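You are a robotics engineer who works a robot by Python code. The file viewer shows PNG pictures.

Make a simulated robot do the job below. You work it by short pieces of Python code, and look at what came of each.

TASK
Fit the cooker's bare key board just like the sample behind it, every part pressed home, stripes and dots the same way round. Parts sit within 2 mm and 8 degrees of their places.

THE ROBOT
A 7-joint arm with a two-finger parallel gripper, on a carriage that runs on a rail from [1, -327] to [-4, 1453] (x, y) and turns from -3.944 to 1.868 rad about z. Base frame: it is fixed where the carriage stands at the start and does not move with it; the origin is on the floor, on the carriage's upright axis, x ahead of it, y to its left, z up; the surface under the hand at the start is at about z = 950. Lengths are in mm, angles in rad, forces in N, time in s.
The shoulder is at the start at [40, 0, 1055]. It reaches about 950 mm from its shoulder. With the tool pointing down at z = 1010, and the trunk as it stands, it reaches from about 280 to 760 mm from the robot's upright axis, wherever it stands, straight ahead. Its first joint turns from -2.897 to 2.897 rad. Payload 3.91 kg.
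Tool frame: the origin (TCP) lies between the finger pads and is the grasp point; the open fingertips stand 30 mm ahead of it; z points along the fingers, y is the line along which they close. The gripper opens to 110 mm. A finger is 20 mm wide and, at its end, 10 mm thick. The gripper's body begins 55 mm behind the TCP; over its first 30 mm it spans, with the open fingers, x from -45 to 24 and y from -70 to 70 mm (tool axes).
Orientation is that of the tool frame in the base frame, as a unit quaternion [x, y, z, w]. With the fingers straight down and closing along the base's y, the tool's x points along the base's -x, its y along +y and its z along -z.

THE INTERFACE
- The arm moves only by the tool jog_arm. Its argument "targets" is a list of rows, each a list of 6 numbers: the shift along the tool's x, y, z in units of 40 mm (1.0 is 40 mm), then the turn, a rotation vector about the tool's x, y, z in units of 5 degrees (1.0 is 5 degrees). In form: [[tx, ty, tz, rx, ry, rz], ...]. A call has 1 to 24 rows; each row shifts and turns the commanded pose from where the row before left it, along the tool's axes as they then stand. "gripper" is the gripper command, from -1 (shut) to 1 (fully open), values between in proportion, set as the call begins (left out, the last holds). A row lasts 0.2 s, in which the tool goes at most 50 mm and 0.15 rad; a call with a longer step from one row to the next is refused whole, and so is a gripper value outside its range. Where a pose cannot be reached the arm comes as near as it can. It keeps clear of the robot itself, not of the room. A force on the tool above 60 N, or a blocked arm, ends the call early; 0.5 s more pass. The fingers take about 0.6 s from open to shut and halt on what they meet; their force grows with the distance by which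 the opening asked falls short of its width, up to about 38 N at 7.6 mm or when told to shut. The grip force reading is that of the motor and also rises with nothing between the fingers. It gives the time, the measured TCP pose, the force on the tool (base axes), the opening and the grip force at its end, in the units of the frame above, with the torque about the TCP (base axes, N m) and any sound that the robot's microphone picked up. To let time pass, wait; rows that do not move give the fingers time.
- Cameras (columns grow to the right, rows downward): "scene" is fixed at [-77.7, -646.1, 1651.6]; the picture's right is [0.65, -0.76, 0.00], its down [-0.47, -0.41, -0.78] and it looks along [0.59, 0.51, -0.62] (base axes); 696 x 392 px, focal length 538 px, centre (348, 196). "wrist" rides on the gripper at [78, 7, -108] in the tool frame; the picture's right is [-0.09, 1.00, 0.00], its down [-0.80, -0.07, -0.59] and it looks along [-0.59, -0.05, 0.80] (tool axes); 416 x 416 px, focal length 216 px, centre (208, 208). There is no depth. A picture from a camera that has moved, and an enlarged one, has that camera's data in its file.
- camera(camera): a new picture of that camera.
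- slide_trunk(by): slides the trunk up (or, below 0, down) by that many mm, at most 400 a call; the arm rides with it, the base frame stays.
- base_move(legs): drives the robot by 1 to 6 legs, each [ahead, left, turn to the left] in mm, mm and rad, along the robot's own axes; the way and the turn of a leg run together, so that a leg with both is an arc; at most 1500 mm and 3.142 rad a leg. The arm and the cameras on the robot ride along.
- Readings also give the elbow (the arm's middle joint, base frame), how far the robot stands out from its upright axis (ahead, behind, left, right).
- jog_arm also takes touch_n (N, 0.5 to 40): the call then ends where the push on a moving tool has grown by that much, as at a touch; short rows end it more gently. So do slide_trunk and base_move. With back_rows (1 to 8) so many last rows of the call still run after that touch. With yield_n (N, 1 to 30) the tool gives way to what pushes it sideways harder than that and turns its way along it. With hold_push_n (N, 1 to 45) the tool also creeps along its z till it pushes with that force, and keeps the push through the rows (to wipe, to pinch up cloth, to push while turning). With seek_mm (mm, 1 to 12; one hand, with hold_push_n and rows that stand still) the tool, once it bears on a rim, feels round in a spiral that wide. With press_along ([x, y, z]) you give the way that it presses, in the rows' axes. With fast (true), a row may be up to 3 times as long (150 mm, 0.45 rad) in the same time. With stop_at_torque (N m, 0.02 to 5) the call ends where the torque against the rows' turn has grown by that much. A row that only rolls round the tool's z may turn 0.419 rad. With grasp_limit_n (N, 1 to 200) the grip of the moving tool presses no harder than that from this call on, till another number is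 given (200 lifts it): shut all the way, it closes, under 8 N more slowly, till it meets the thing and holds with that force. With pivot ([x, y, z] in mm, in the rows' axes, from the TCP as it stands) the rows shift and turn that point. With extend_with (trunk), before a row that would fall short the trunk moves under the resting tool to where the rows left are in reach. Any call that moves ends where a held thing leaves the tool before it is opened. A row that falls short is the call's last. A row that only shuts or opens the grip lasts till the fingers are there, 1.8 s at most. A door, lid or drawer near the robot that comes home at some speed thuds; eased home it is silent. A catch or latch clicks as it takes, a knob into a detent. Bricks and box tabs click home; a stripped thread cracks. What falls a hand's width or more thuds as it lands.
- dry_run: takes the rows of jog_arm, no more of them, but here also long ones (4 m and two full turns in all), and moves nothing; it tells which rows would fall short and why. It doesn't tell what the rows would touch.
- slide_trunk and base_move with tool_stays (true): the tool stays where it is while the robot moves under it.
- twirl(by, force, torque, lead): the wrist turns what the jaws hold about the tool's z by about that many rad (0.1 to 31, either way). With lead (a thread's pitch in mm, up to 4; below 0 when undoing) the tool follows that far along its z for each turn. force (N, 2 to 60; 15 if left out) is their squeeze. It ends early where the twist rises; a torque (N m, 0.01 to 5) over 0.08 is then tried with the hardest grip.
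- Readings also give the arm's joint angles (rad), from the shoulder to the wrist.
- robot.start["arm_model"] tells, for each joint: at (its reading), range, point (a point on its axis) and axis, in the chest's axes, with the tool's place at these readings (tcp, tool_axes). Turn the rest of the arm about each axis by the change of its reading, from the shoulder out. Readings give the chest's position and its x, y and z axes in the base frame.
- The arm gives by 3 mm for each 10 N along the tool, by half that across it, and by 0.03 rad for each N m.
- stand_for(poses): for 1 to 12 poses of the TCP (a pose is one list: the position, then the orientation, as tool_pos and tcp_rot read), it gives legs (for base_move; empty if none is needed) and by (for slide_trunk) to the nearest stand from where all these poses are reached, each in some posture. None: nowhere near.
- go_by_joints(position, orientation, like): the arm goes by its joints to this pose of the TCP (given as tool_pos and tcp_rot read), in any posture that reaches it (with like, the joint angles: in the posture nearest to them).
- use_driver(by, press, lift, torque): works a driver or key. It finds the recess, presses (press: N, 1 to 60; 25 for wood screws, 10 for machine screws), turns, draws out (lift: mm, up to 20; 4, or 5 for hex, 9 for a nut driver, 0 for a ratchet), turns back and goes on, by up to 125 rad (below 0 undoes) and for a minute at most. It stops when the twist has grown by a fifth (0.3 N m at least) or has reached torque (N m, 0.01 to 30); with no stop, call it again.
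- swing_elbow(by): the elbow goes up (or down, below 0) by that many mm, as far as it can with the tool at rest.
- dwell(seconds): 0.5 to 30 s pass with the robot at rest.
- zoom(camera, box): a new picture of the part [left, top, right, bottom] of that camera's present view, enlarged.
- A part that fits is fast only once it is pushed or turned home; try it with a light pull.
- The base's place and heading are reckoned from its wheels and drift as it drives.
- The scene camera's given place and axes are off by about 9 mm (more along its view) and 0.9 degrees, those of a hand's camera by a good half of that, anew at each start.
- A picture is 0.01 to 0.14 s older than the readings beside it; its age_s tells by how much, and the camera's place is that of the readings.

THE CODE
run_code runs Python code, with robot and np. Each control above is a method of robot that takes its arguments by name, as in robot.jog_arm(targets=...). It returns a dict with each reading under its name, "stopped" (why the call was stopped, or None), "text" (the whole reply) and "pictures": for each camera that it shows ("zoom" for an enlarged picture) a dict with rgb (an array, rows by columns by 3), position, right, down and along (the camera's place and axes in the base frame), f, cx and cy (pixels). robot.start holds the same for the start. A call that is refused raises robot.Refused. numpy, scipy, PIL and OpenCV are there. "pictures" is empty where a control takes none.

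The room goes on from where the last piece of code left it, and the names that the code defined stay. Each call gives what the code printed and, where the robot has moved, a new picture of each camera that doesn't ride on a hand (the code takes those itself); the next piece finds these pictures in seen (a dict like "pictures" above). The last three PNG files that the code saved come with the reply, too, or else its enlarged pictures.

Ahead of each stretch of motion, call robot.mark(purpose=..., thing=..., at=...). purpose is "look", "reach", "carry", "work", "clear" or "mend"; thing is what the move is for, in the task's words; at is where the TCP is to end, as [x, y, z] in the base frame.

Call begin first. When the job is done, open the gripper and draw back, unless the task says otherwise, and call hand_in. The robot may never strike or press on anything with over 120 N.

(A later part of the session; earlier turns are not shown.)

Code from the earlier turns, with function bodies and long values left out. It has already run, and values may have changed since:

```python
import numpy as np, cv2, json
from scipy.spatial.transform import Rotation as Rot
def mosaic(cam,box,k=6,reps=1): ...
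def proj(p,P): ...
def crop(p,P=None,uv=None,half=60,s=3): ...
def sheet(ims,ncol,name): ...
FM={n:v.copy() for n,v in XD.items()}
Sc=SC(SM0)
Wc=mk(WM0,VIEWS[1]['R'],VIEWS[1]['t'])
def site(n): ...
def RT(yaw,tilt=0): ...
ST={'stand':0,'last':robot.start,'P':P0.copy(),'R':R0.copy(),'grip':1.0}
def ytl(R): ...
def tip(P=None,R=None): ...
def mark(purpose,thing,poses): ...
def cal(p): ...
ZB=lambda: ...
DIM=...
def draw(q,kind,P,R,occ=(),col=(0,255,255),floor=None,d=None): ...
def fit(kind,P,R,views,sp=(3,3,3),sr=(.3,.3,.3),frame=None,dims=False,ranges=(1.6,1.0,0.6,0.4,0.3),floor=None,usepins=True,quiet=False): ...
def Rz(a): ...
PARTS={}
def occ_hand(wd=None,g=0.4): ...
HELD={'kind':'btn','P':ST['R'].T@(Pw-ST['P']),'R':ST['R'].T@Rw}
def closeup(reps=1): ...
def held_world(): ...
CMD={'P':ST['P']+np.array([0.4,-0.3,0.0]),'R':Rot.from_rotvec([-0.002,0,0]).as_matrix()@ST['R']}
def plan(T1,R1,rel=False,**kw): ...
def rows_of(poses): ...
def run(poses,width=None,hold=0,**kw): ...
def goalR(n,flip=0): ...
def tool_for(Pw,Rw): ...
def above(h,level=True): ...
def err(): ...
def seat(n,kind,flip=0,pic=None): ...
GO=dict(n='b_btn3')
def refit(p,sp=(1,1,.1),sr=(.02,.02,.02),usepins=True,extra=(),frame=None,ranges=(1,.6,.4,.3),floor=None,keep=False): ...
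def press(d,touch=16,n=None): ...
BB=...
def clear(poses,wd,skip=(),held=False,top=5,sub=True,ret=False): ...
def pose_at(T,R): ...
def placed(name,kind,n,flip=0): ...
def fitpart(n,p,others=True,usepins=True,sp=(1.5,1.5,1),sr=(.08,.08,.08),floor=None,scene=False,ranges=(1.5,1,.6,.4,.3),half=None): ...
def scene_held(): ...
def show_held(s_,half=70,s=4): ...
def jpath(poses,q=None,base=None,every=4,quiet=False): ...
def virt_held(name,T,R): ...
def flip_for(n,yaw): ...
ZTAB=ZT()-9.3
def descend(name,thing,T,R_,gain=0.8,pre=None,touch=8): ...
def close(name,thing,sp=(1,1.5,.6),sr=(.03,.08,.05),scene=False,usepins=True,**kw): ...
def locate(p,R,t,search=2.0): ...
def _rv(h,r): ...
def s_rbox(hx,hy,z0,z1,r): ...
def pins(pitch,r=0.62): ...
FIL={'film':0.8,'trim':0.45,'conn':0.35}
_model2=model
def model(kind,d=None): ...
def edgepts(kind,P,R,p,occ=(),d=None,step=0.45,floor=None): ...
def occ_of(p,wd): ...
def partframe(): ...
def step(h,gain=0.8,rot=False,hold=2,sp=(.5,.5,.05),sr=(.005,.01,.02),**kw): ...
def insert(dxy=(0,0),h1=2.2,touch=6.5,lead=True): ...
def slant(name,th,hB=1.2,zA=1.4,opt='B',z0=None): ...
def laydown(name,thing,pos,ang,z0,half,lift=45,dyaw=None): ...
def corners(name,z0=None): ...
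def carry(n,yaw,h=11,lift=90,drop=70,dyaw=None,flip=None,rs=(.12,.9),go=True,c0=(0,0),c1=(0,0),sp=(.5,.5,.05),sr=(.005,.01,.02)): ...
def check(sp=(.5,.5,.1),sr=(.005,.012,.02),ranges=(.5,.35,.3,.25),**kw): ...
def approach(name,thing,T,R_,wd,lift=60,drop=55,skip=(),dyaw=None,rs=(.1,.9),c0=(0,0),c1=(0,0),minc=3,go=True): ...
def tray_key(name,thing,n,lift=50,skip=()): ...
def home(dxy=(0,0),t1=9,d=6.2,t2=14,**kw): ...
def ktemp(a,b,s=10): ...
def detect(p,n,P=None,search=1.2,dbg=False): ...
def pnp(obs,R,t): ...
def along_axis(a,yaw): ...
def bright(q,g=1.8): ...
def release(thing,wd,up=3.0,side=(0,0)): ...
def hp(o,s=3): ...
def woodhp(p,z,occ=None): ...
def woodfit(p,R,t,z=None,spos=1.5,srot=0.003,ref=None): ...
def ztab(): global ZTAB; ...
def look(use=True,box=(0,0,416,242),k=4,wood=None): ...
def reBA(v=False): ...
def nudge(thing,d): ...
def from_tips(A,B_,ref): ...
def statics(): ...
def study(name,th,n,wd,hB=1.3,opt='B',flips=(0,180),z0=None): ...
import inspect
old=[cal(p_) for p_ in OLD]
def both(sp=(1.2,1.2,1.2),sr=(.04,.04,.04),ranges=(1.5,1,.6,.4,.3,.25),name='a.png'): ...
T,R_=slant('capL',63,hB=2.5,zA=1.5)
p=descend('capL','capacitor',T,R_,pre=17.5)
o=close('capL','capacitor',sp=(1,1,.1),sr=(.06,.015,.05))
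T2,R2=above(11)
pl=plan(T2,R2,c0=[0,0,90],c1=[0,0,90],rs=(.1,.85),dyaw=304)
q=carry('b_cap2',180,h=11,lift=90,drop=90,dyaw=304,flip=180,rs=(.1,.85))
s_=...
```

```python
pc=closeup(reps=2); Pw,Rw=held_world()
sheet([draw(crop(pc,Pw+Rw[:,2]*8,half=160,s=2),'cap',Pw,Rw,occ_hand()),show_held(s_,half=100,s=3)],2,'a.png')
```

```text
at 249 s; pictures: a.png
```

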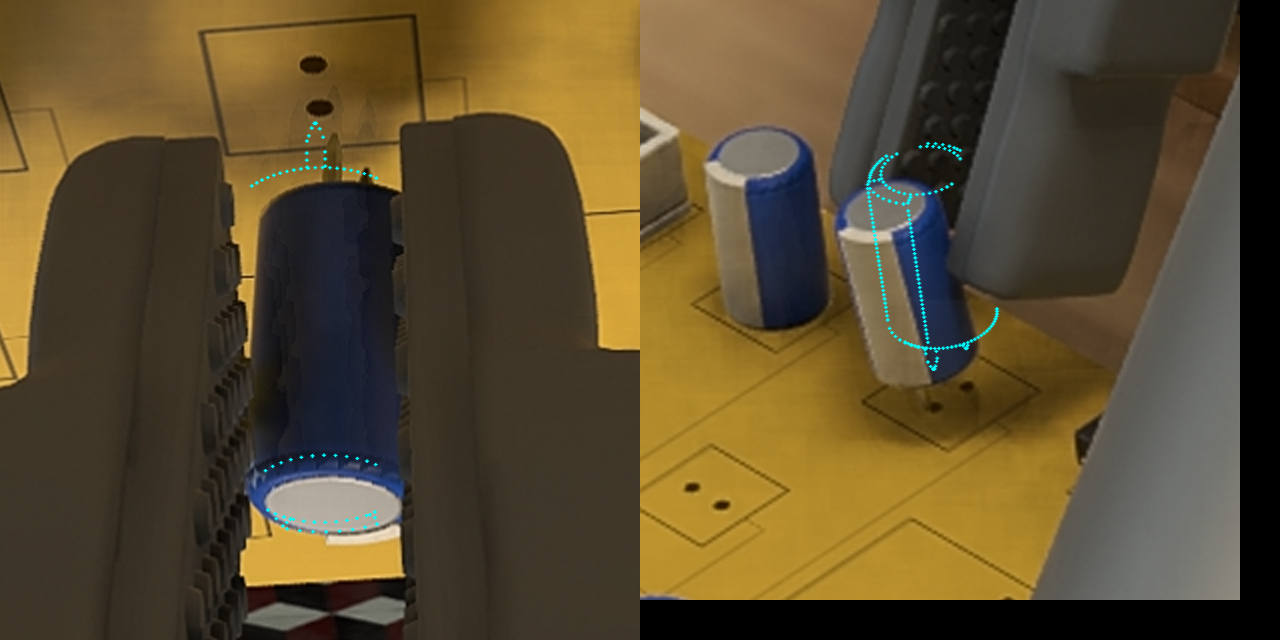

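```python
p=look(use=False); pc=closeup(reps=1); s_=scene_held()
Pw,Rw=held_world()
best=[]
for d,rv in [((-2.5,0,-2.5),(-6,0,20)),((-2,-.5,-3),(-8,-3,25)),((-3,0,-2),(-5,0,18))]:
    P1,R1,_=fit('cap',Pw+np.array(d),Rot.from_rotvec(np.radians(rv)).as_matrix()@Rw,[(pc,occ_hand()),(s_,occ_hand())],sp=(3,3,3),sr=(.2,.2,.3),ranges=(3,2.5,2,1.5,1,.6,.4,.3))
    best.append((P1,R1)); print(P1-site('b_cap2'),R1[:,2],R1[:,1])
o=[]
for P1,R1 in best: o+= [draw(crop(pc,P1+R1[:,2]*8,half=130,s=2),'cap',P1,R1,occ_hand())]
for P1,R1 in best: o+= [draw(crop(s_,P1+R1[:,2]*8,half=86,s=3),'cap',P1,R1,occ_hand())]
sheet(o,3,'a.png'); print(ST['last']['gripper_width'])
```

```text
look: 24 feats rms 0.037 sd [0.06 0.08 0.11] | tip [467.45  52.39 991.82] seen-cmd [ 0.52 -0.28 -0.05] mrad [-4.7  4.4 -0.9]
 fit cap n 483 med 0.090 dp [-2.1  -1.49  0.63] deg [ 1.54 -1.57  3.42] sd [0.06 0.05 0.04] [0.31 0.29 0.72]
[-3.99 -1.47  9.45] [-0.05  0.08  1.  ] [-0.92 -0.4  -0.01]
 fit cap n 423 med 0.081 dp [-0.82  1.3  -1.43] deg [ 1.12  2.66 -1.84] sd [0.07 0.08 0.06] [0.33 0.3  0.72]
[-2.2   0.83  6.89] [-0.03  0.12  0.99] [-0.92 -0.4   0.02]
 fit cap n 483 med 0.092 dp [-1.61 -1.5   0.16] deg [ 0.67 -1.78  5.39] sd [0.06 0.05 0.04] [0.3  0.29 0.72]
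[-3.99 -1.47  9.48] [-0.05  0.08  1.  ] [-0.92 -0.4  -0.02]
9.7
at 249 s; pictures: a.png
```

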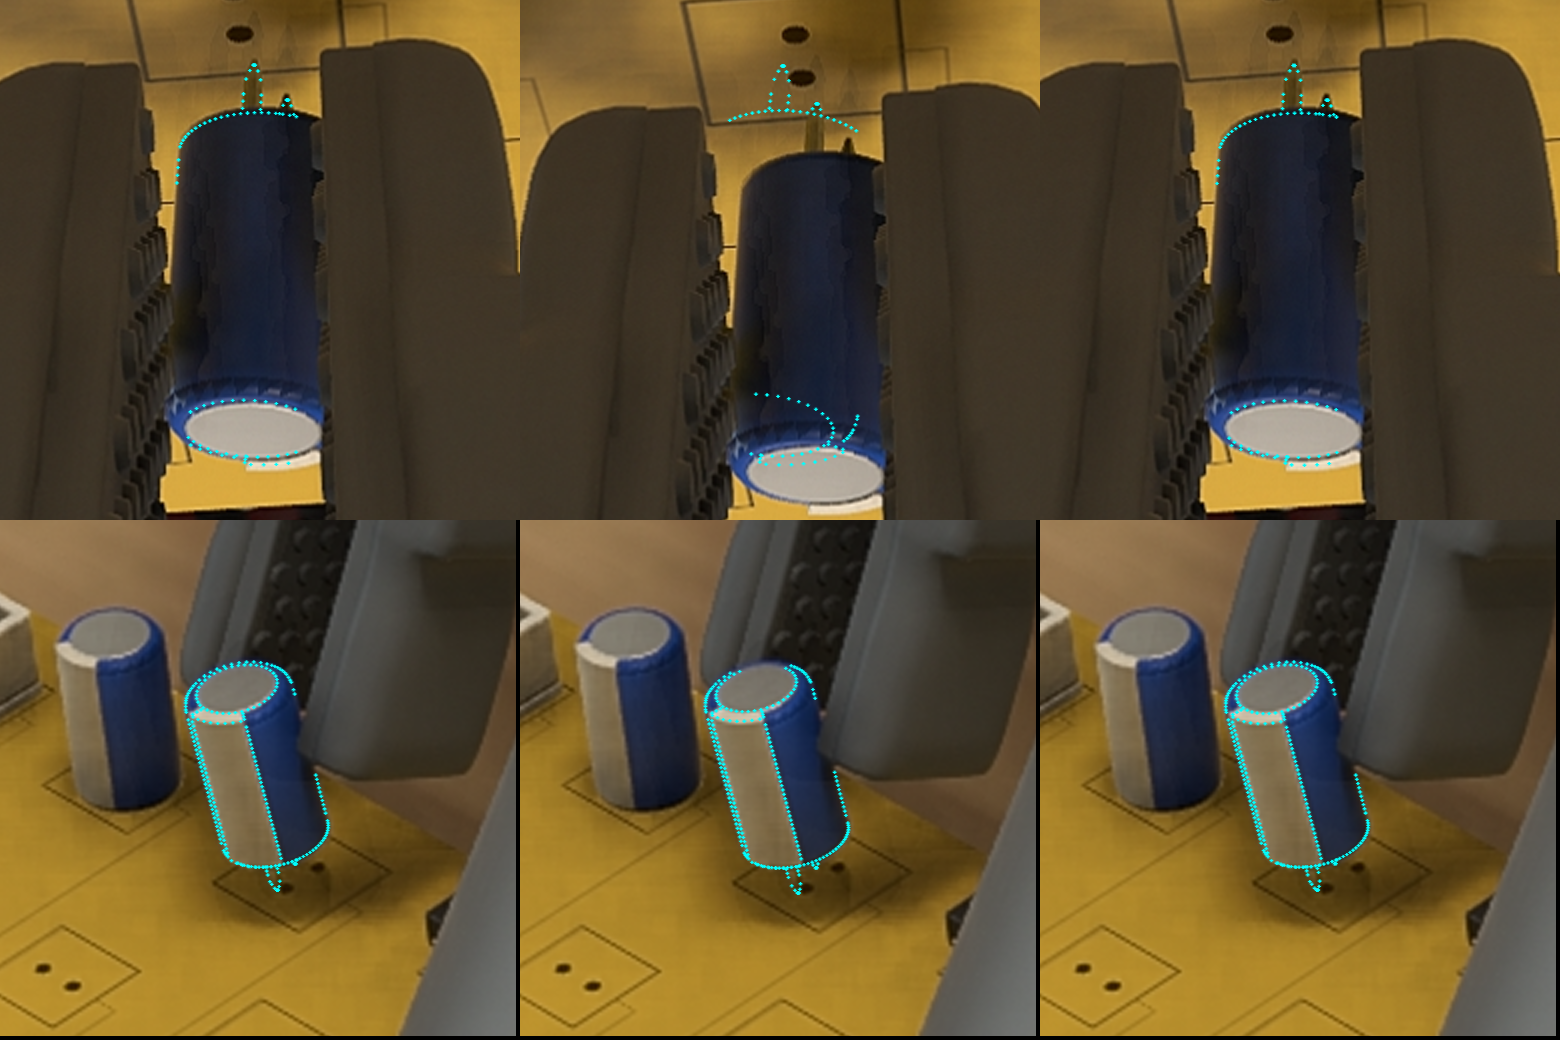

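```python
P1,R1=best[0]
HELD['P']=HELD['P0']=ST['R'].T@(P1-ST['P']); HELD['R']=HELD['R0']=ST['R'].T@R1
print(HELD['P'],HELD['R'][:,2],HELD['R'][:,1]); err()
for x_ in (-10,10):
    for y_ in (-4.85,4.85): print(x_,y_,HELD['R'].T@(np.array([x_,y_,30])-HELD['P']))
T2,R2=above(0); print(np.round(ytl(R2),1))
clear([pose_at(T2,R2)],9.7,skip=['capL'],top=6); clear([pose_at(T2,R2)],16,skip=['capL'],top=6)
def partpath(h,n=4,dxy=(0,0)):
    Pw,Rw=held_world(); Rg=goalR(GO['n'],GO['flip']); rv=Rot.from_matrix(Rg@Rw.T).as_rotvec(); Pg=site(GO['n'])+[dxy[0],dxy[1],h]; out=[]
    for u in np.linspace(0,1,n+1)[1:]:
        u=u*u*(3-2*u)*0.5+u*0.5; dR=Rot.from_rotvec(rv*u).as_matrix(); Pn=Pw+(Pg-Pw)*u+dR@(ST['P']-Pw); out.append((CMD['P']+Pn-ST['P'],dR@CMD['R']))
    return out
pl=partpath(9,n=5); jpath(pl,every=1); clear(pl,9.7,skip=['capL'],held=True,top=6); print(np.array(rows_of(pl)).round(2)); print(robot.dry_run(targets=rows_of(pl))['text'])
```

```text
[-4.41  1.31 42.08] [-0.51 -0.09 -0.86] [-0.8   0.41  0.43]
  pin tips - holes [-3.68 -1.98  3.48] base h 9.45 tilt/yaw deg [-5.37 -1.9  23.25]
-10 -4.85 [ 3.94 -3.3  13.74]
-10 4.85 [-4.86  0.69 12.87]
10 -4.85 [ -2.3  -19.33   3.54]
10 4.85 [-11.11 -15.34   2.67]
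[155.8 -30.8  -5.1]
  clear: tips-board 1.8@0, tips-ic 5.1@0, tips-capT 9.8@0, cam-sign 13.5@0, tips-base 15.5@0, fing-ic 21.9@0 of 1
  clear: tips-board 1.5@0, tips-ic 2.0@0, tips-capT 7.3@0, cam-sign 13.5@0, tips-base 15.2@0, fing-ic 21.0@0 of 1
     0 [-0.17  0.93  0.83  1.17 -0.24  1.56 -2.18] err 0.0 wrist [ 577.   39. 1199.] elbow [ 351. -236. 1264.]
     1 [-0.15  0.89  0.78  1.21 -0.15  1.49 -2.16] err 0.0 wrist [ 578.   24. 1198.] elbow [ 345. -243. 1274.]
     2 [-0.14  0.85  0.74  1.27 -0.07  1.42 -2.13] err 0.0 wrist [ 577.    8. 1196.] elbow [ 339. -250. 1285.]
     3 [-0.12  0.82  0.7   1.32  0.    1.35 -2.11] err 0.0 wrist [ 574.   -7. 1194.] elbow [ 332. -256. 1295.]
     4 [-0.12  0.79  0.66  1.35  0.06  1.31 -2.1 ] err 0.0 wrist [ 572.  -17. 1192.] elbow [ 326. -259. 1303.]
   rows 5, least margin 0.45 at j6 row 0, max err 0.0, joint travel 0.4
  clear: part-board 3.0@4, tips-ic 6.8@4, tips-capT 8.2@0, tips-board 10.8@4, part-capT 15.0@0, cam-sign 15.1@1 of 5
[[ 0.02  0.04 -0.01  0.47 -0.05  0.55]
 [ 0.03  0.06 -0.01  0.69 -0.08  0.81]
 [ 0.03  0.07 -0.01  0.77 -0.09  0.9 ]
 [ 0.03  0.06 -0.01  0.69 -0.08  0.81]
 [ 0.02  0.04 -0.    0.47 -0.05  0.55]]
every row is in reach
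at 249 s; pictures: scene
```

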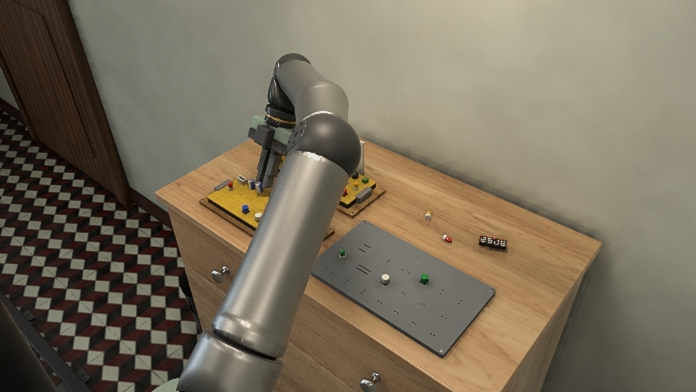

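```python
pl=partpath(8.6,n=5); mark('carry','capacitor',pl); r=run(pl,hold=1)
p=look(); both(sp=(1.5,1.5,1.5),sr=(.1,.06,.06),ranges=(2,1.5,1,.6,.4,.3,.25))
```

```text
t 250.9 stop: None | F [0.0, 0.0, -1.2] T [-0.02, 0.01, 0.03] w 9.8 ff 37.8 q [ 0.01  0.88  0.93  1.35 -0.15  1.31 -1.95]
look: 24 feats rms 0.035 sd [0.09 0.15 0.14] | tip [471.09  48.79 990.89] seen-cmd [ 0.35 -0.62  0.31] mrad [ 0.1 -1.  -5.5]
 fit cap n 411 med 0.062 dp [-0.21 -0.07  0.23] deg [-0.28  0.04  0.33] sd [0.04 0.06 0.07] [0.84 0.26 0.3 ]
  pin tips - holes [ 0.25 -0.3   2.7 ] base h 8.70 tilt/yaw deg [ 0.44 -0.57 -0.57]
  held [-4.1   1.26 42.15] [-0.51 -0.08 -0.86] [-0.8   0.41  0.44]
at 251 s; pictures: scene, a.png
```

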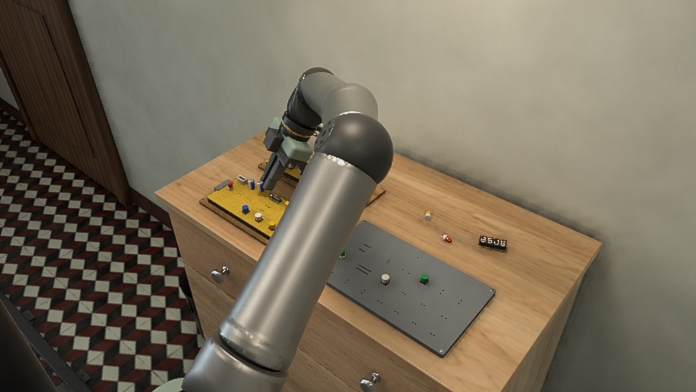

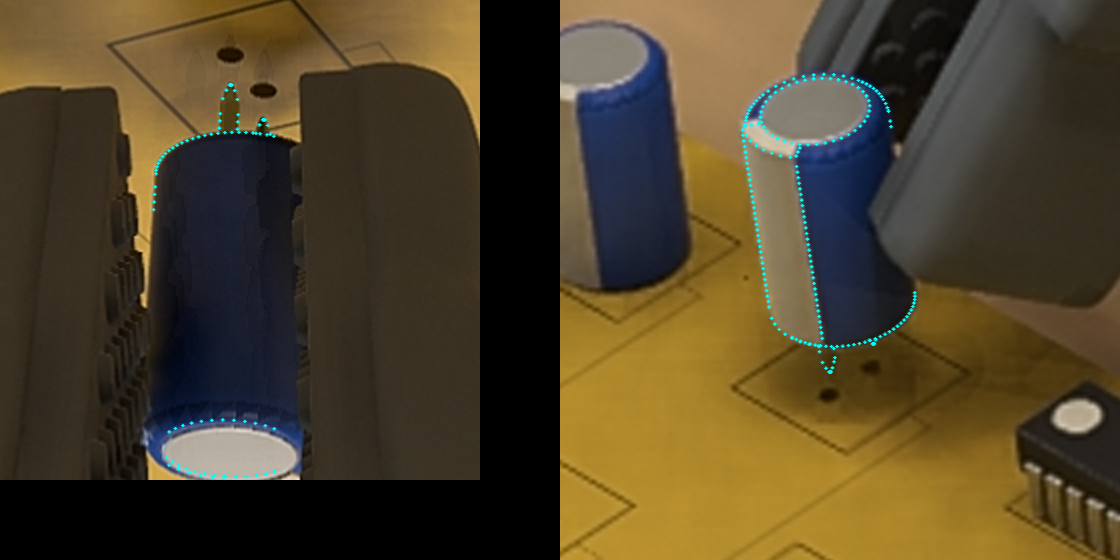

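```python
r=insert(dxy=(0.05,-0.05),h1=2.0,touch=9,lead=False)
p=look(use=False); s_=scene_held()
q=refit(closeup(),sp=(1,1,1),sr=(.05,.05,.05),frame=partframe(),extra=[s_],ranges=(1.5,1,.6,.4,.3,.25),keep=True,floor=ZB()); err(); print(HELD['P'],HELD['R'][:,2]); sheet([q,show_held(s_)],2,'a.png')
```

```text
t 252.9 stop: None | F [1.0, -1.5, 5.3] T [-0.01, 0.09, 0.04] w 9.8 ff 38.1 q [ 0.01  0.89  0.93  1.35 -0.15  1.31 -1.95]
look: 20 feats rms 0.030 sd [0.09 0.16 0.15] | tip [471.07  48.93 986.49] seen-cmd [ 0.46 -0.61  2.55] mrad [ 0.2  0.5 -1.3]
 fit cap n 387 med 0.086 dp [ 0.13 -0.14 -0.46] deg [ 0.12 -0.5  -0.28] sd [0.05 0.09 0.07] [0.87 0.28 0.41]
  pin tips - holes [-0.23  0.13 -1.56] base h 4.44 tilt/yaw deg [ 0.4   0.07 -0.28]
[-4.56  1.11 42.28] [-0.5  -0.09 -0.86]
at 253 s; pictures: scene, a.png
```

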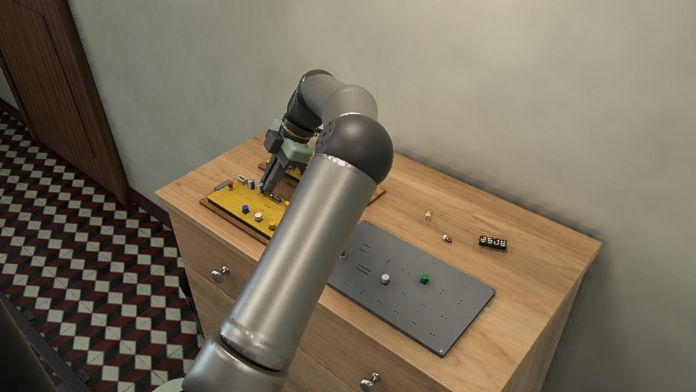

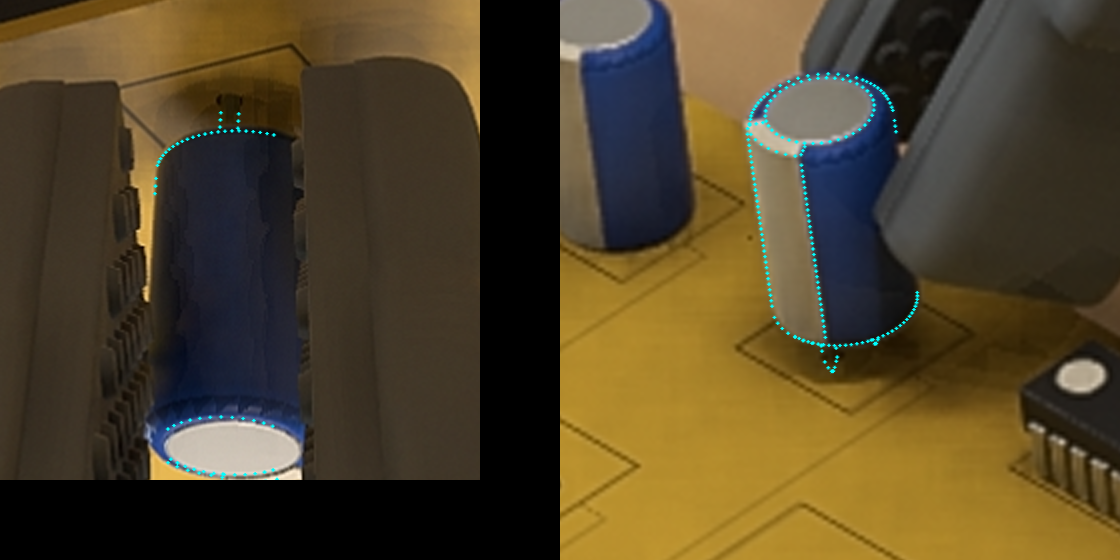

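```python
r=press(7.2,touch=14)
def both2(sp=(1,1,1),sr=(.04,.04,.04)):
    p=look(use=False); s_=scene_held()
    q=refit(closeup(),sp=sp,sr=sr,frame=partframe(),extra=[s_],ranges=(1.5,1,.6,.4,.3,.25),keep=True,floor=ZB()); err(); print('  held',HELD['P'],HELD['R'][:,2]); sheet([q,show_held(s_) if HELD['kind']!='disp' else show_held(s_,half=110,s=3)],2,'a.png')
both2()
```

```text
t 254.7 stop: None | F [-1.13, -1.49, 13.49] T [0.07, 0.34, 0.09] w 9.8 ff 37.6 q [ 0.01  0.9   0.92  1.35 -0.15  1.31 -1.96]
   > heard: snap
look: 17 feats rms 0.028 sd [0.09 0.16 0.16] | tip [470.88  48.91 982.13] seen-cmd [ 0.26 -0.62  5.39] mrad [3.9 9.5 0.9]
 fit cap n 375 med 0.071 dp [-0.    0.07 -0.15] deg [ 0.48 -0.35  0.1 ] sd [0.05 0.09 0.07] [0.9  0.28 0.41]
  pin tips - holes [-0.76  0.16 -5.81] base h 0.19 tilt/yaw deg [0.84 0.86 0.33]
  held [-4.7   1.19 42.35] [-0.5  -0.09 -0.86]
at 255 s; pictures: scene, a.png
```

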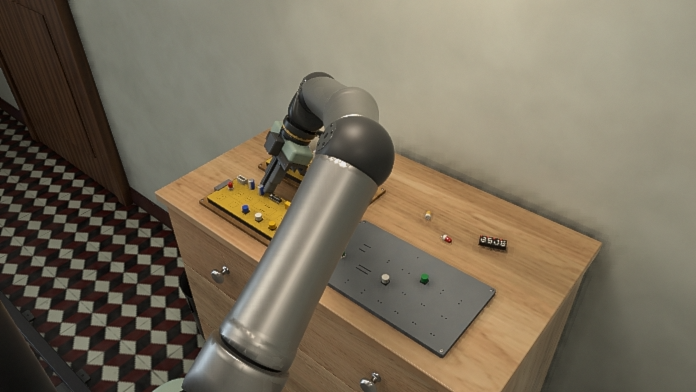

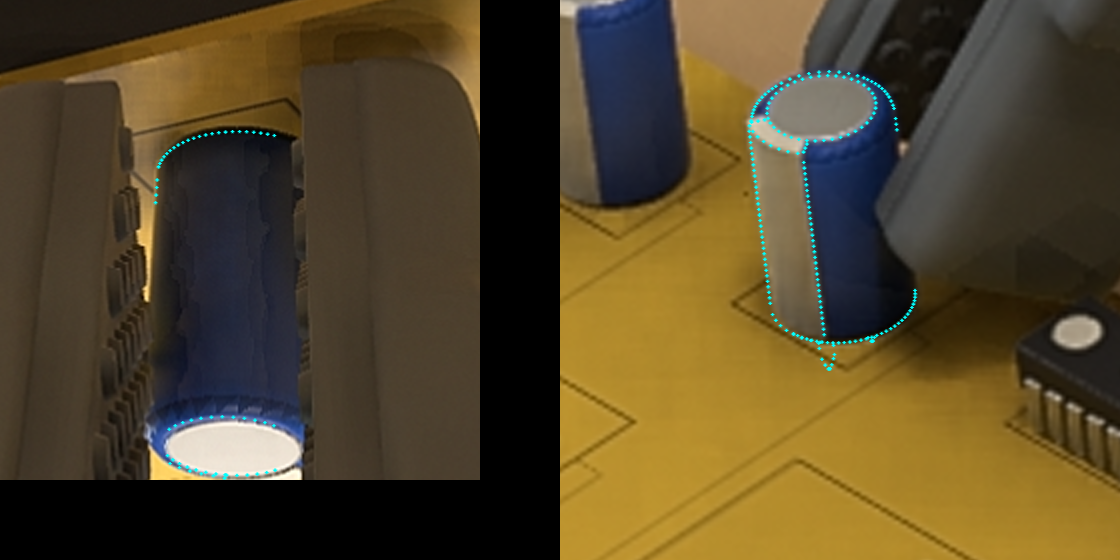

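```python
placed('capL','cap','b_cap2',180); HS=dict(HELD)
print({k:v for k,v in FM.items() if 'disp' in k or 'icS' in k})
print(site('b_dispS'),DIM['disp'],PARTS['disp'][1],PARTS['disp'][2], new_disp)
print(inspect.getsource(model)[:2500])
k,P_,R_=PARTS['disp']
ims=[crop(old[-1],P_+[0,0,2],half=120,s=3),crop(Sc,P_+[0,0,2],half=120,s=3),crop(Sc,site('b_dispS'),half=120,s=3),crop(Sc,site('b_dispS')+[150,0,5],half=120,s=3)]
sheet(ims,2,'a.png')
```

```text
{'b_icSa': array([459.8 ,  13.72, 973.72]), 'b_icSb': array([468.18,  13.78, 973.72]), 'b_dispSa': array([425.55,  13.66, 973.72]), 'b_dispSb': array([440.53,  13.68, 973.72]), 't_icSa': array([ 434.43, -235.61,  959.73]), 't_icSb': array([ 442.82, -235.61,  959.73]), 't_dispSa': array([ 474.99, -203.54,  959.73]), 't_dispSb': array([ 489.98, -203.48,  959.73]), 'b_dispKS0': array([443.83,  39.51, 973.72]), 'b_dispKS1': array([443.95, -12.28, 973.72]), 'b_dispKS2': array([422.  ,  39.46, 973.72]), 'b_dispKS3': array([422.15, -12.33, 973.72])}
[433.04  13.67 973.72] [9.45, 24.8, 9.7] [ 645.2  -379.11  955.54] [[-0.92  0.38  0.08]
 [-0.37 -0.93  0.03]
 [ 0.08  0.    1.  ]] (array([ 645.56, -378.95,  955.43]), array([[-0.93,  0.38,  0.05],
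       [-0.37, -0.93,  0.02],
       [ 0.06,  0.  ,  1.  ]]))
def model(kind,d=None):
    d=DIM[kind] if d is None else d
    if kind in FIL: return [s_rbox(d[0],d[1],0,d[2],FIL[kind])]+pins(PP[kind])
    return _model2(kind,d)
at 255 s; pictures: a.png
```

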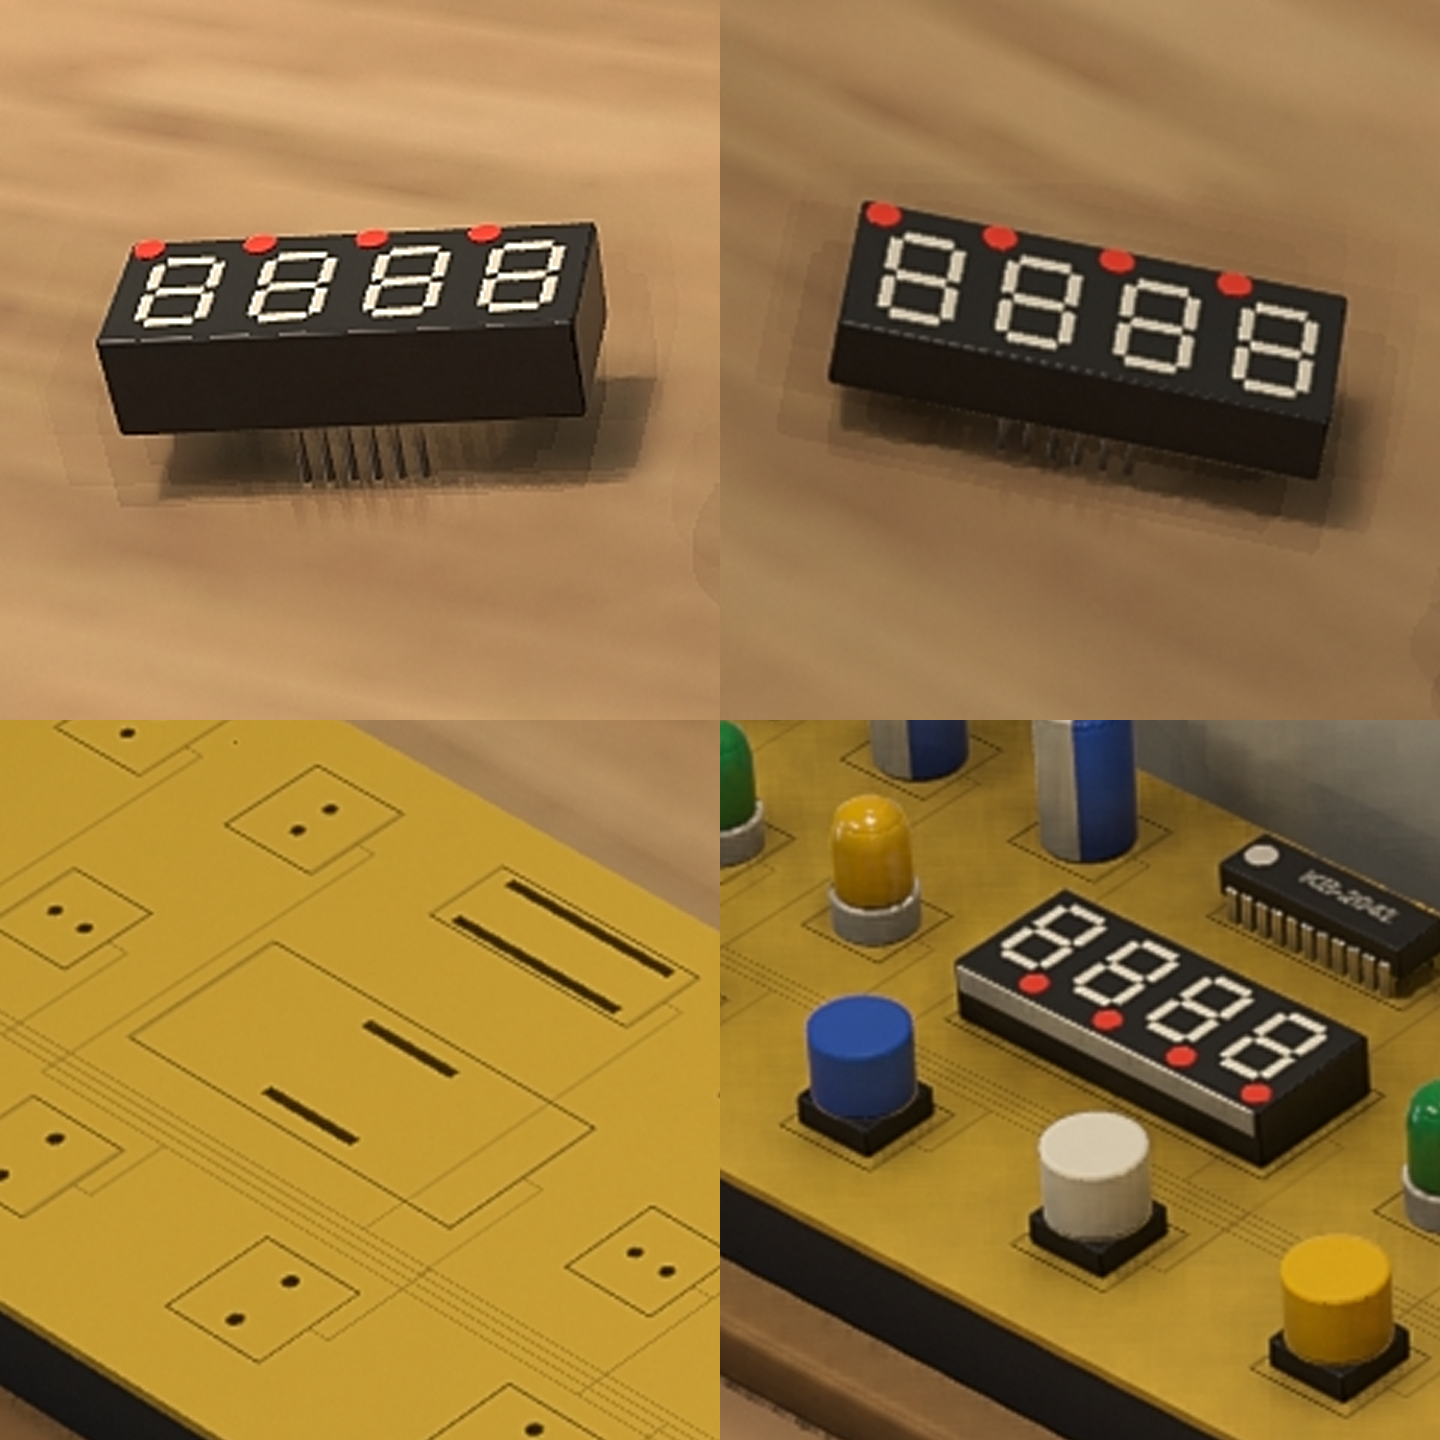

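```python
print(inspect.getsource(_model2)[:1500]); print(FIL)
k,P_,R_=PARTS['disp']
vs=[(old[0],()),(old[-1],()),(Sc,()),(Wc,())]
Pd,Rd,dd=fit(k,P_,R_,vs,sp=(1.5,1.5,1),sr=(.08,.08,.08),floor=None,dims=True,ranges=(2,1.5,1,.6,.4,.3))
print(Pd,Rd.round(3),dd, Pd[2]-ZTAB)
# sample display
Ps,Rs,ds=fit(k,site('b_dispS')+[150,0,0],goalR('b_dispS',0),[(Sc,()),(Wc,())],sp=(4,4,.3),sr=(.003,.003,.03),dims=True,ranges=(4,3,2,1.5,1,.6,.4,.3))
print(Ps,Rs.round(3),ds)
ims=[draw(crop(v[0],Pd+[0,0,2],half=110,s=3),k,Pd,Rd,(),d=dd) for v in vs[1:]]+[draw(crop(Sc,Ps+[0,0,2],half=110,s=3),k,Ps,Rs,(),d=ds)]
sheet(ims,2,'a.png')
```

```text
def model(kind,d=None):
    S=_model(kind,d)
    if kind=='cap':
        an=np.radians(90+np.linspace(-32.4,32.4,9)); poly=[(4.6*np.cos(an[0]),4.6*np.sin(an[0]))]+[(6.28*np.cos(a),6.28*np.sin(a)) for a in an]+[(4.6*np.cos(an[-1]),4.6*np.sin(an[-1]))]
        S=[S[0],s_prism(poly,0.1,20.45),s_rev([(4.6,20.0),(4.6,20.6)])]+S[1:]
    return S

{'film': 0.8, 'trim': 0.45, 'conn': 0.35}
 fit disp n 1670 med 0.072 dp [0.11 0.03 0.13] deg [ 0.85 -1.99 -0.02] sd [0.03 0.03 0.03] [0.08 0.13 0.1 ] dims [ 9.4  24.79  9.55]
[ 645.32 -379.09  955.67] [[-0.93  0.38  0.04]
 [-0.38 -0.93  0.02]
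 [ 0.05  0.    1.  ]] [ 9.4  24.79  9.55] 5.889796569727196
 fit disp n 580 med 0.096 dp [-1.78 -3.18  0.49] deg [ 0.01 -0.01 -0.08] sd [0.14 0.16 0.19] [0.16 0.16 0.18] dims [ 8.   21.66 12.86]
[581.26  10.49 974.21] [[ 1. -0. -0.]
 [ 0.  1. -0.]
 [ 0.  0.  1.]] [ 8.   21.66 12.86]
at 255 s; pictures: a.png
```

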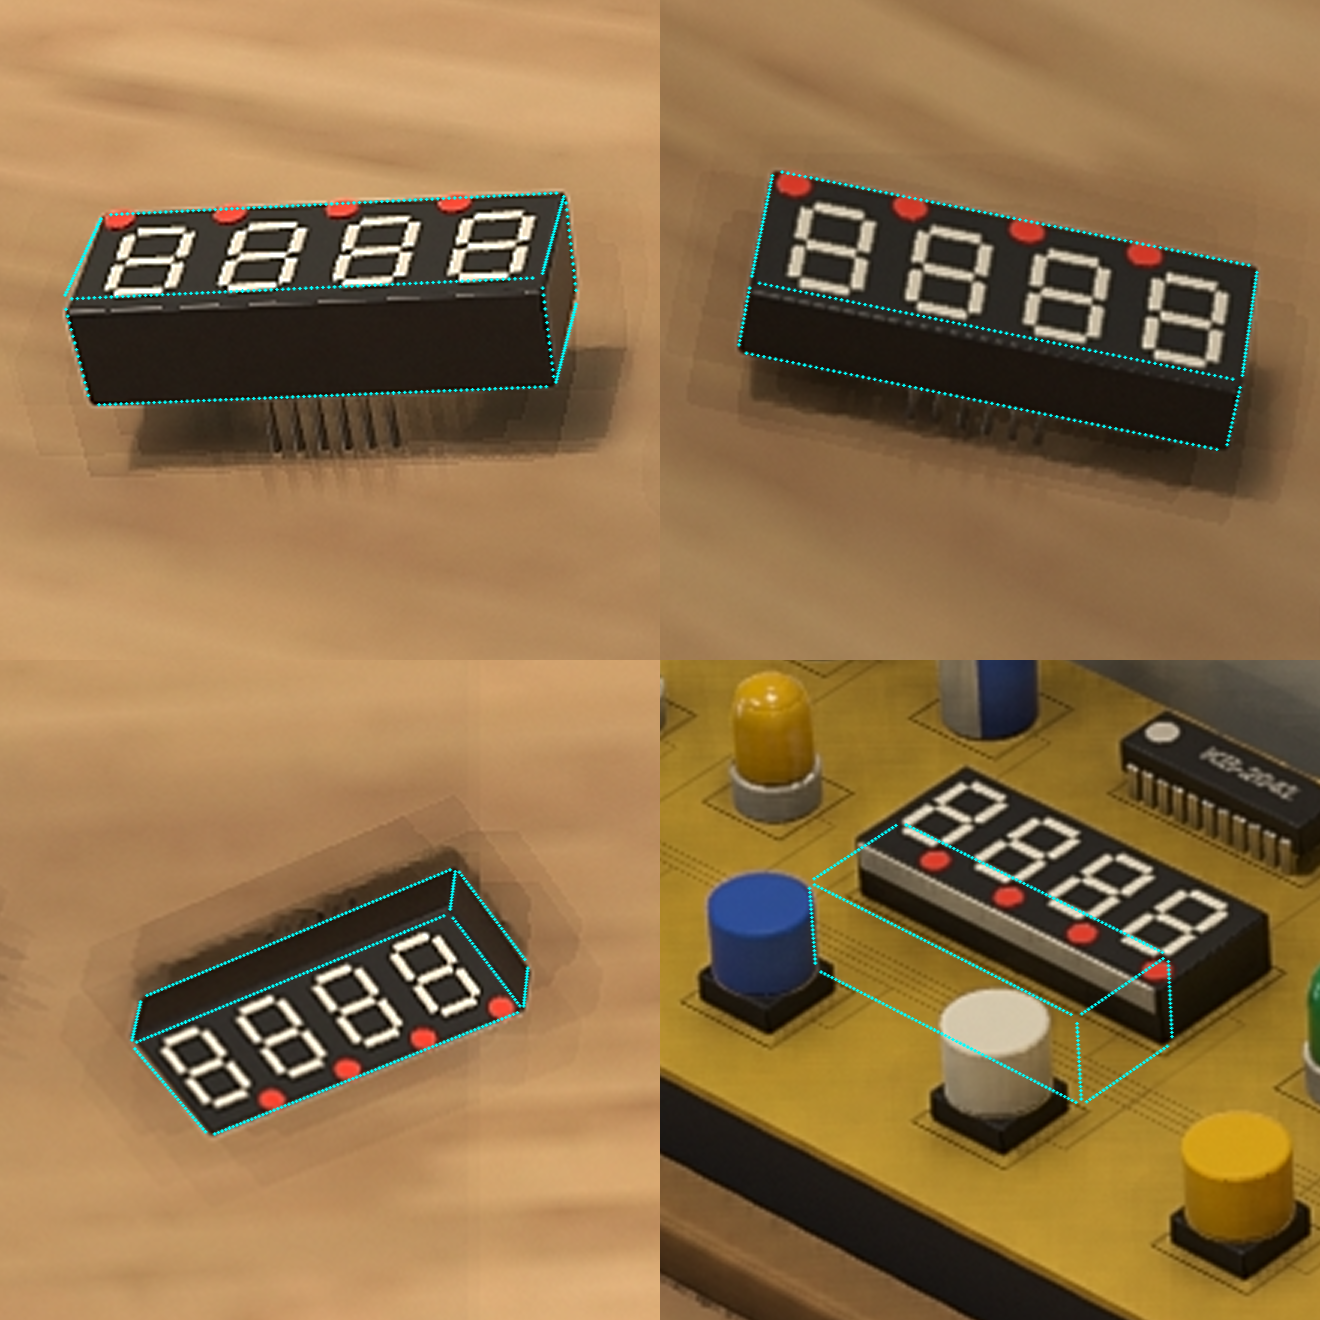

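```python
_model3=model
def model(kind,d=None):
    if kind=='disp':
        d=DIM[kind] if d is None else d
        return [s_rbox(d[0],d[1],0,d[2],0.4)]
    return _model3(kind,d)
DIM['disp']=[9.5,25.,9.5]
FIL['disp']=0.4
R0_=Rz(np.degrees(np.arctan2(Rd[1,0],Rd[0,0])))
Pd,Rd,dd=fit('disp',np.r_[Pd[:2],ZTAB+6],R0_,vs,sp=(1.5,1.5,1),sr=(.03,.03,.05),floor=None,dims=True,ranges=(1,.6,.4,.3))
print(Pd,Rd.round(3),dd, Pd[2]-ZTAB)
def dpins(q,P,R):
    for sx in(-7.5,7.5):
        for j in range(6):
            u,v=proj(q,P+R@[sx,(j-2.5)*2.54,-6]); cv2.circle(q['rgb'],(int((u-.5)*16),int((v-.5)*16)),30,(255,0,255) if sx>0 else (255,255,0),-1,cv2.LINE_AA,4)
    return q
ims=[dpins(draw(crop(v[0],Pd+[0,0,2],half=110,s=3),'disp',Pd,Rd,(),d=dd),Pd,Rd) for v in vs]
sheet(ims,2,'a.png')
```

```text
fit disp n 1382 med 0.063 dp [0.32 0.11 0.23] deg [ 0.11 -0.35  0.01] sd [0.03 0.02 0.05] [0.13 0.24 0.1 ] dims [ 9.76 24.86  8.74]
[ 645.63 -378.98  956.  ] [[-0.93  0.38 -0.01]
 [-0.38 -0.93 -0.  ]
 [-0.01  0.    1.  ]] [ 9.76 24.86  8.74] 6.226044263895005
at 255 s; pictures: a.png
```

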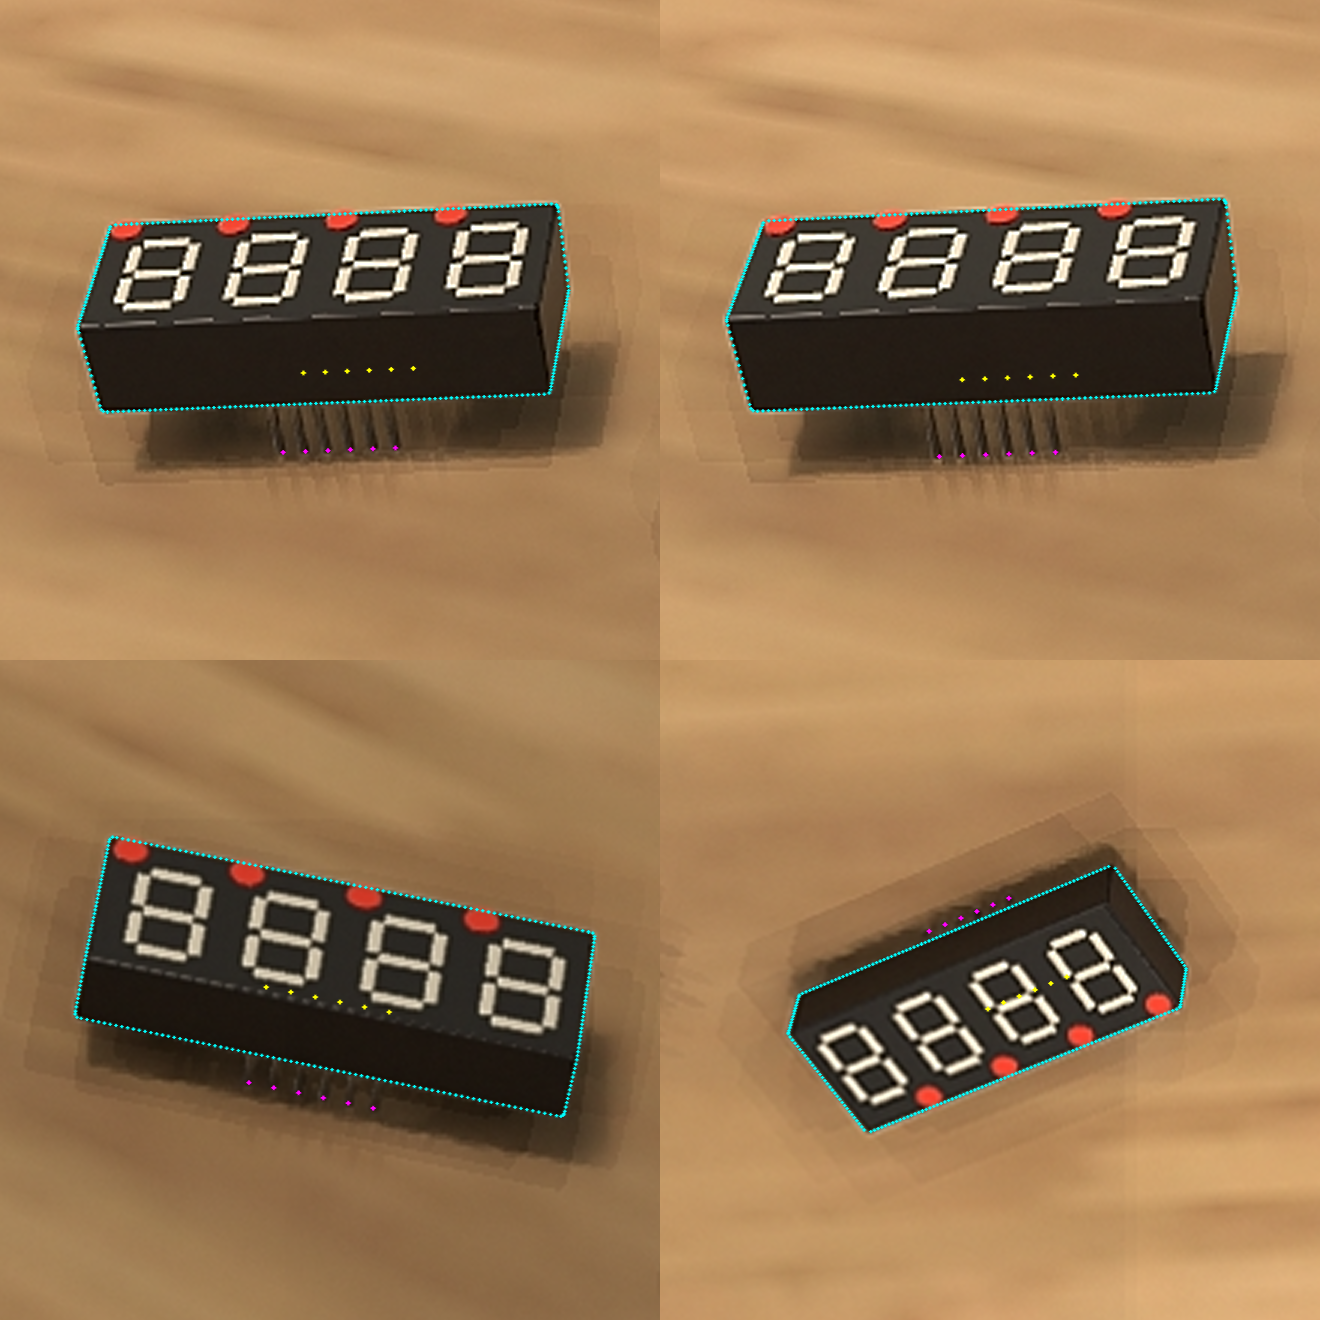

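```python
DIM['disp']=[9.78,24.87,8.8]; BB['disp']=(9.8,24.9,8.9)
Rd=Rz(np.degrees(np.arctan2(Rd[1,0],Rd[0,0]))); PARTS['disp']=['disp',np.r_[Pd[:2],ZTAB+6.1],Rd]
ang=np.degrees(np.arctan2(Rd[1,0],Rd[0,0])); yawp=(ang-90)%180+(-0); yawp=ang-180-90+180; print(ang,yawp)
# tool y must lie along the display's local x
for y_ in (ang-90,ang+90-360): print(y_,RT(y_)[:,1].round(2),Rd[:,0].round(2))
print(goalR('b_dispS',0).round(2))
HELD.clear(); HELD.update(HS)
```

```text
-157.9670424054492 -247.9670424054492
-247.9670424054492 [-0.93 -0.38  0.  ] [-0.93 -0.38  0.  ]
-427.9670424054492 [0.93 0.38 0.  ] [-0.93 -0.38  0.  ]
[[ 1. -0.  0.]
 [ 0.  1.  0.]
 [ 0.  0.  1.]]
at 255 s; pictures: none, as the robot has not moved
```

```python
yp=ang-90+360; Tg=np.r_[Pd[:2],ZTAB+6.1+2.0]
virt_held('disp',Tg,RT(yp)); T2,R2=tool_for(site('b_dispS'),goalR('b_dispS',0)); print(np.round(ytl(R2),1)); clear([pose_at(T2,R2)],24,skip=['disp'],top=6)
HELD.clear(); HELD.update(HS)
release('capacitor',15,up=5,side=(1.0,-0.3))
pl=plan(Tg+[0,0,17],RT(yp),c0=[15,-5,85],c1=[0,0,60],rs=(.15,.9)); jpath(pl,quiet=True); clear(pl[1:],27,skip=['disp','capL']); clear(pl[:3],15,skip=[]); print(robot.dry_run(targets=rows_of(pl))['text'])
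print([round(float(tip(*x)[2]-ZB()),1) for x in pl])
```

```text
[-89.8   0.    0. ]
  clear: tips-board 2.0@0, tips-ic 4.2@0, tips-btnB 4.4@0, tips-btnW1 4.5@0, fing-btnW1 15.1@0, fing-btnB 15.1@0 of 1
t 255.5 stop: None | F [-0.5, 0.3, 0.2] T [0.03, -0.02, 0.02] w 14.9 ff 0.0 q [ 0.    0.9   0.92  1.35 -0.16  1.31 -1.96]
   rows 13, least margin 0.61 at j6 row 2, max err 0.0, joint travel 0.8
  clear: cam-sign 24.8@0, tips-table 25.1@11, tips-film 30.6@0, tips-ic 32.4@0, tips-board 35.5@0 of 12
  clear: tips-capL 8.8@0, tips-ic 12.1@0, tips-board 16.5@0, cam-sign 17.6@0, tips-capT 17.9@0 of 3
every row is in reach
[23.1, 40.7, 51.6, 57.1, 59.6, 59.7, 58.0, 54.3, 48.6, 40.3, 27.6, 13.5, 1.2]
at 256 s; pictures: scene
```

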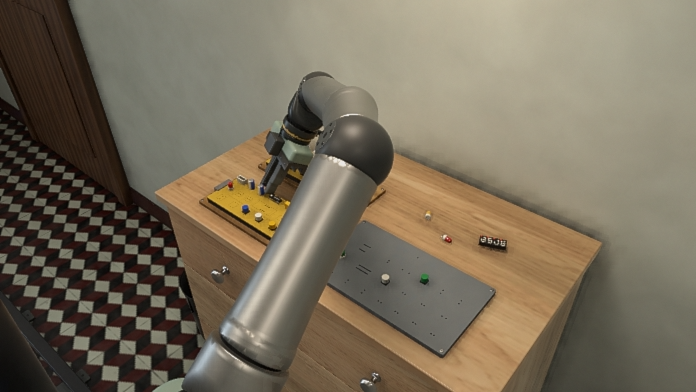

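```python
mark('reach','display',pl); r=run(pl[:2])
if not r['stopped']: r=run(pl[2:],width=28,hold=2)
p=look(); reBA(); p=cal(p)
o=fitpart('disp',p,others='s',floor=ZTAB,sp=(1.5,1.5,.2),sr=(.003,.003,.05))
q1=seat('b_cap2','cap',180); q2=seat('b_trim','trim',0)
sheet(o+[q1,q2],3,'a.png')
```

```text
t 256.4 stop: None | F [-0.2, 0.0, 0.3] T [0.01, -0.03, -0.01] w 14.9 ff 0.0 q [ 0.06  0.87  0.94  1.31 -0.14  1.4  -1.99]
t 259.3 stop: None | F [-0.04, -0.24, -0.16] T [0.02, 0.01, 0.0] w 27.9 ff 0.0 q [ 0.44  0.74  0.56  1.34 -0.39  1.18 -1.81]
look: 3 feats rms 0.003 sd [0.52 0.49 0.98] + wood n 31169 corr 0.98 sd [0.17 0.16 0.09] | tip [ 645.4  -378.96  974.82] seen-cmd [-0.23  0.02 -0.05] mrad [0.8 1.9 1.4]
 fit disp n 683 med 0.079 dp [-0.04 -0.03  0.12] deg [-0.04  0.07  0.09] sd [0.03 0.03 0.04] [0.11 0.14 0.08]
   disp [ 645.59 -379.01  955.99] axis [0. 0. 1.] pinline [ 0.38 -0.93  0.  ]
 fit cap n 317 med 0.065 dp [-0.28  0.21 -0.05] deg [-0.69  0.3   0.75] sd [0.1  0.12 0.15] [0.44 0.38 0.73]
 fit trim n 140 med 0.030 dp [ 0.02 -0.01  0.11] deg [ 0.23 -0.08 -0.01] sd [0.12 0.12 0.15] [0.83 0.82 0.83]
at 259 s; pictures: scene, a.png
```

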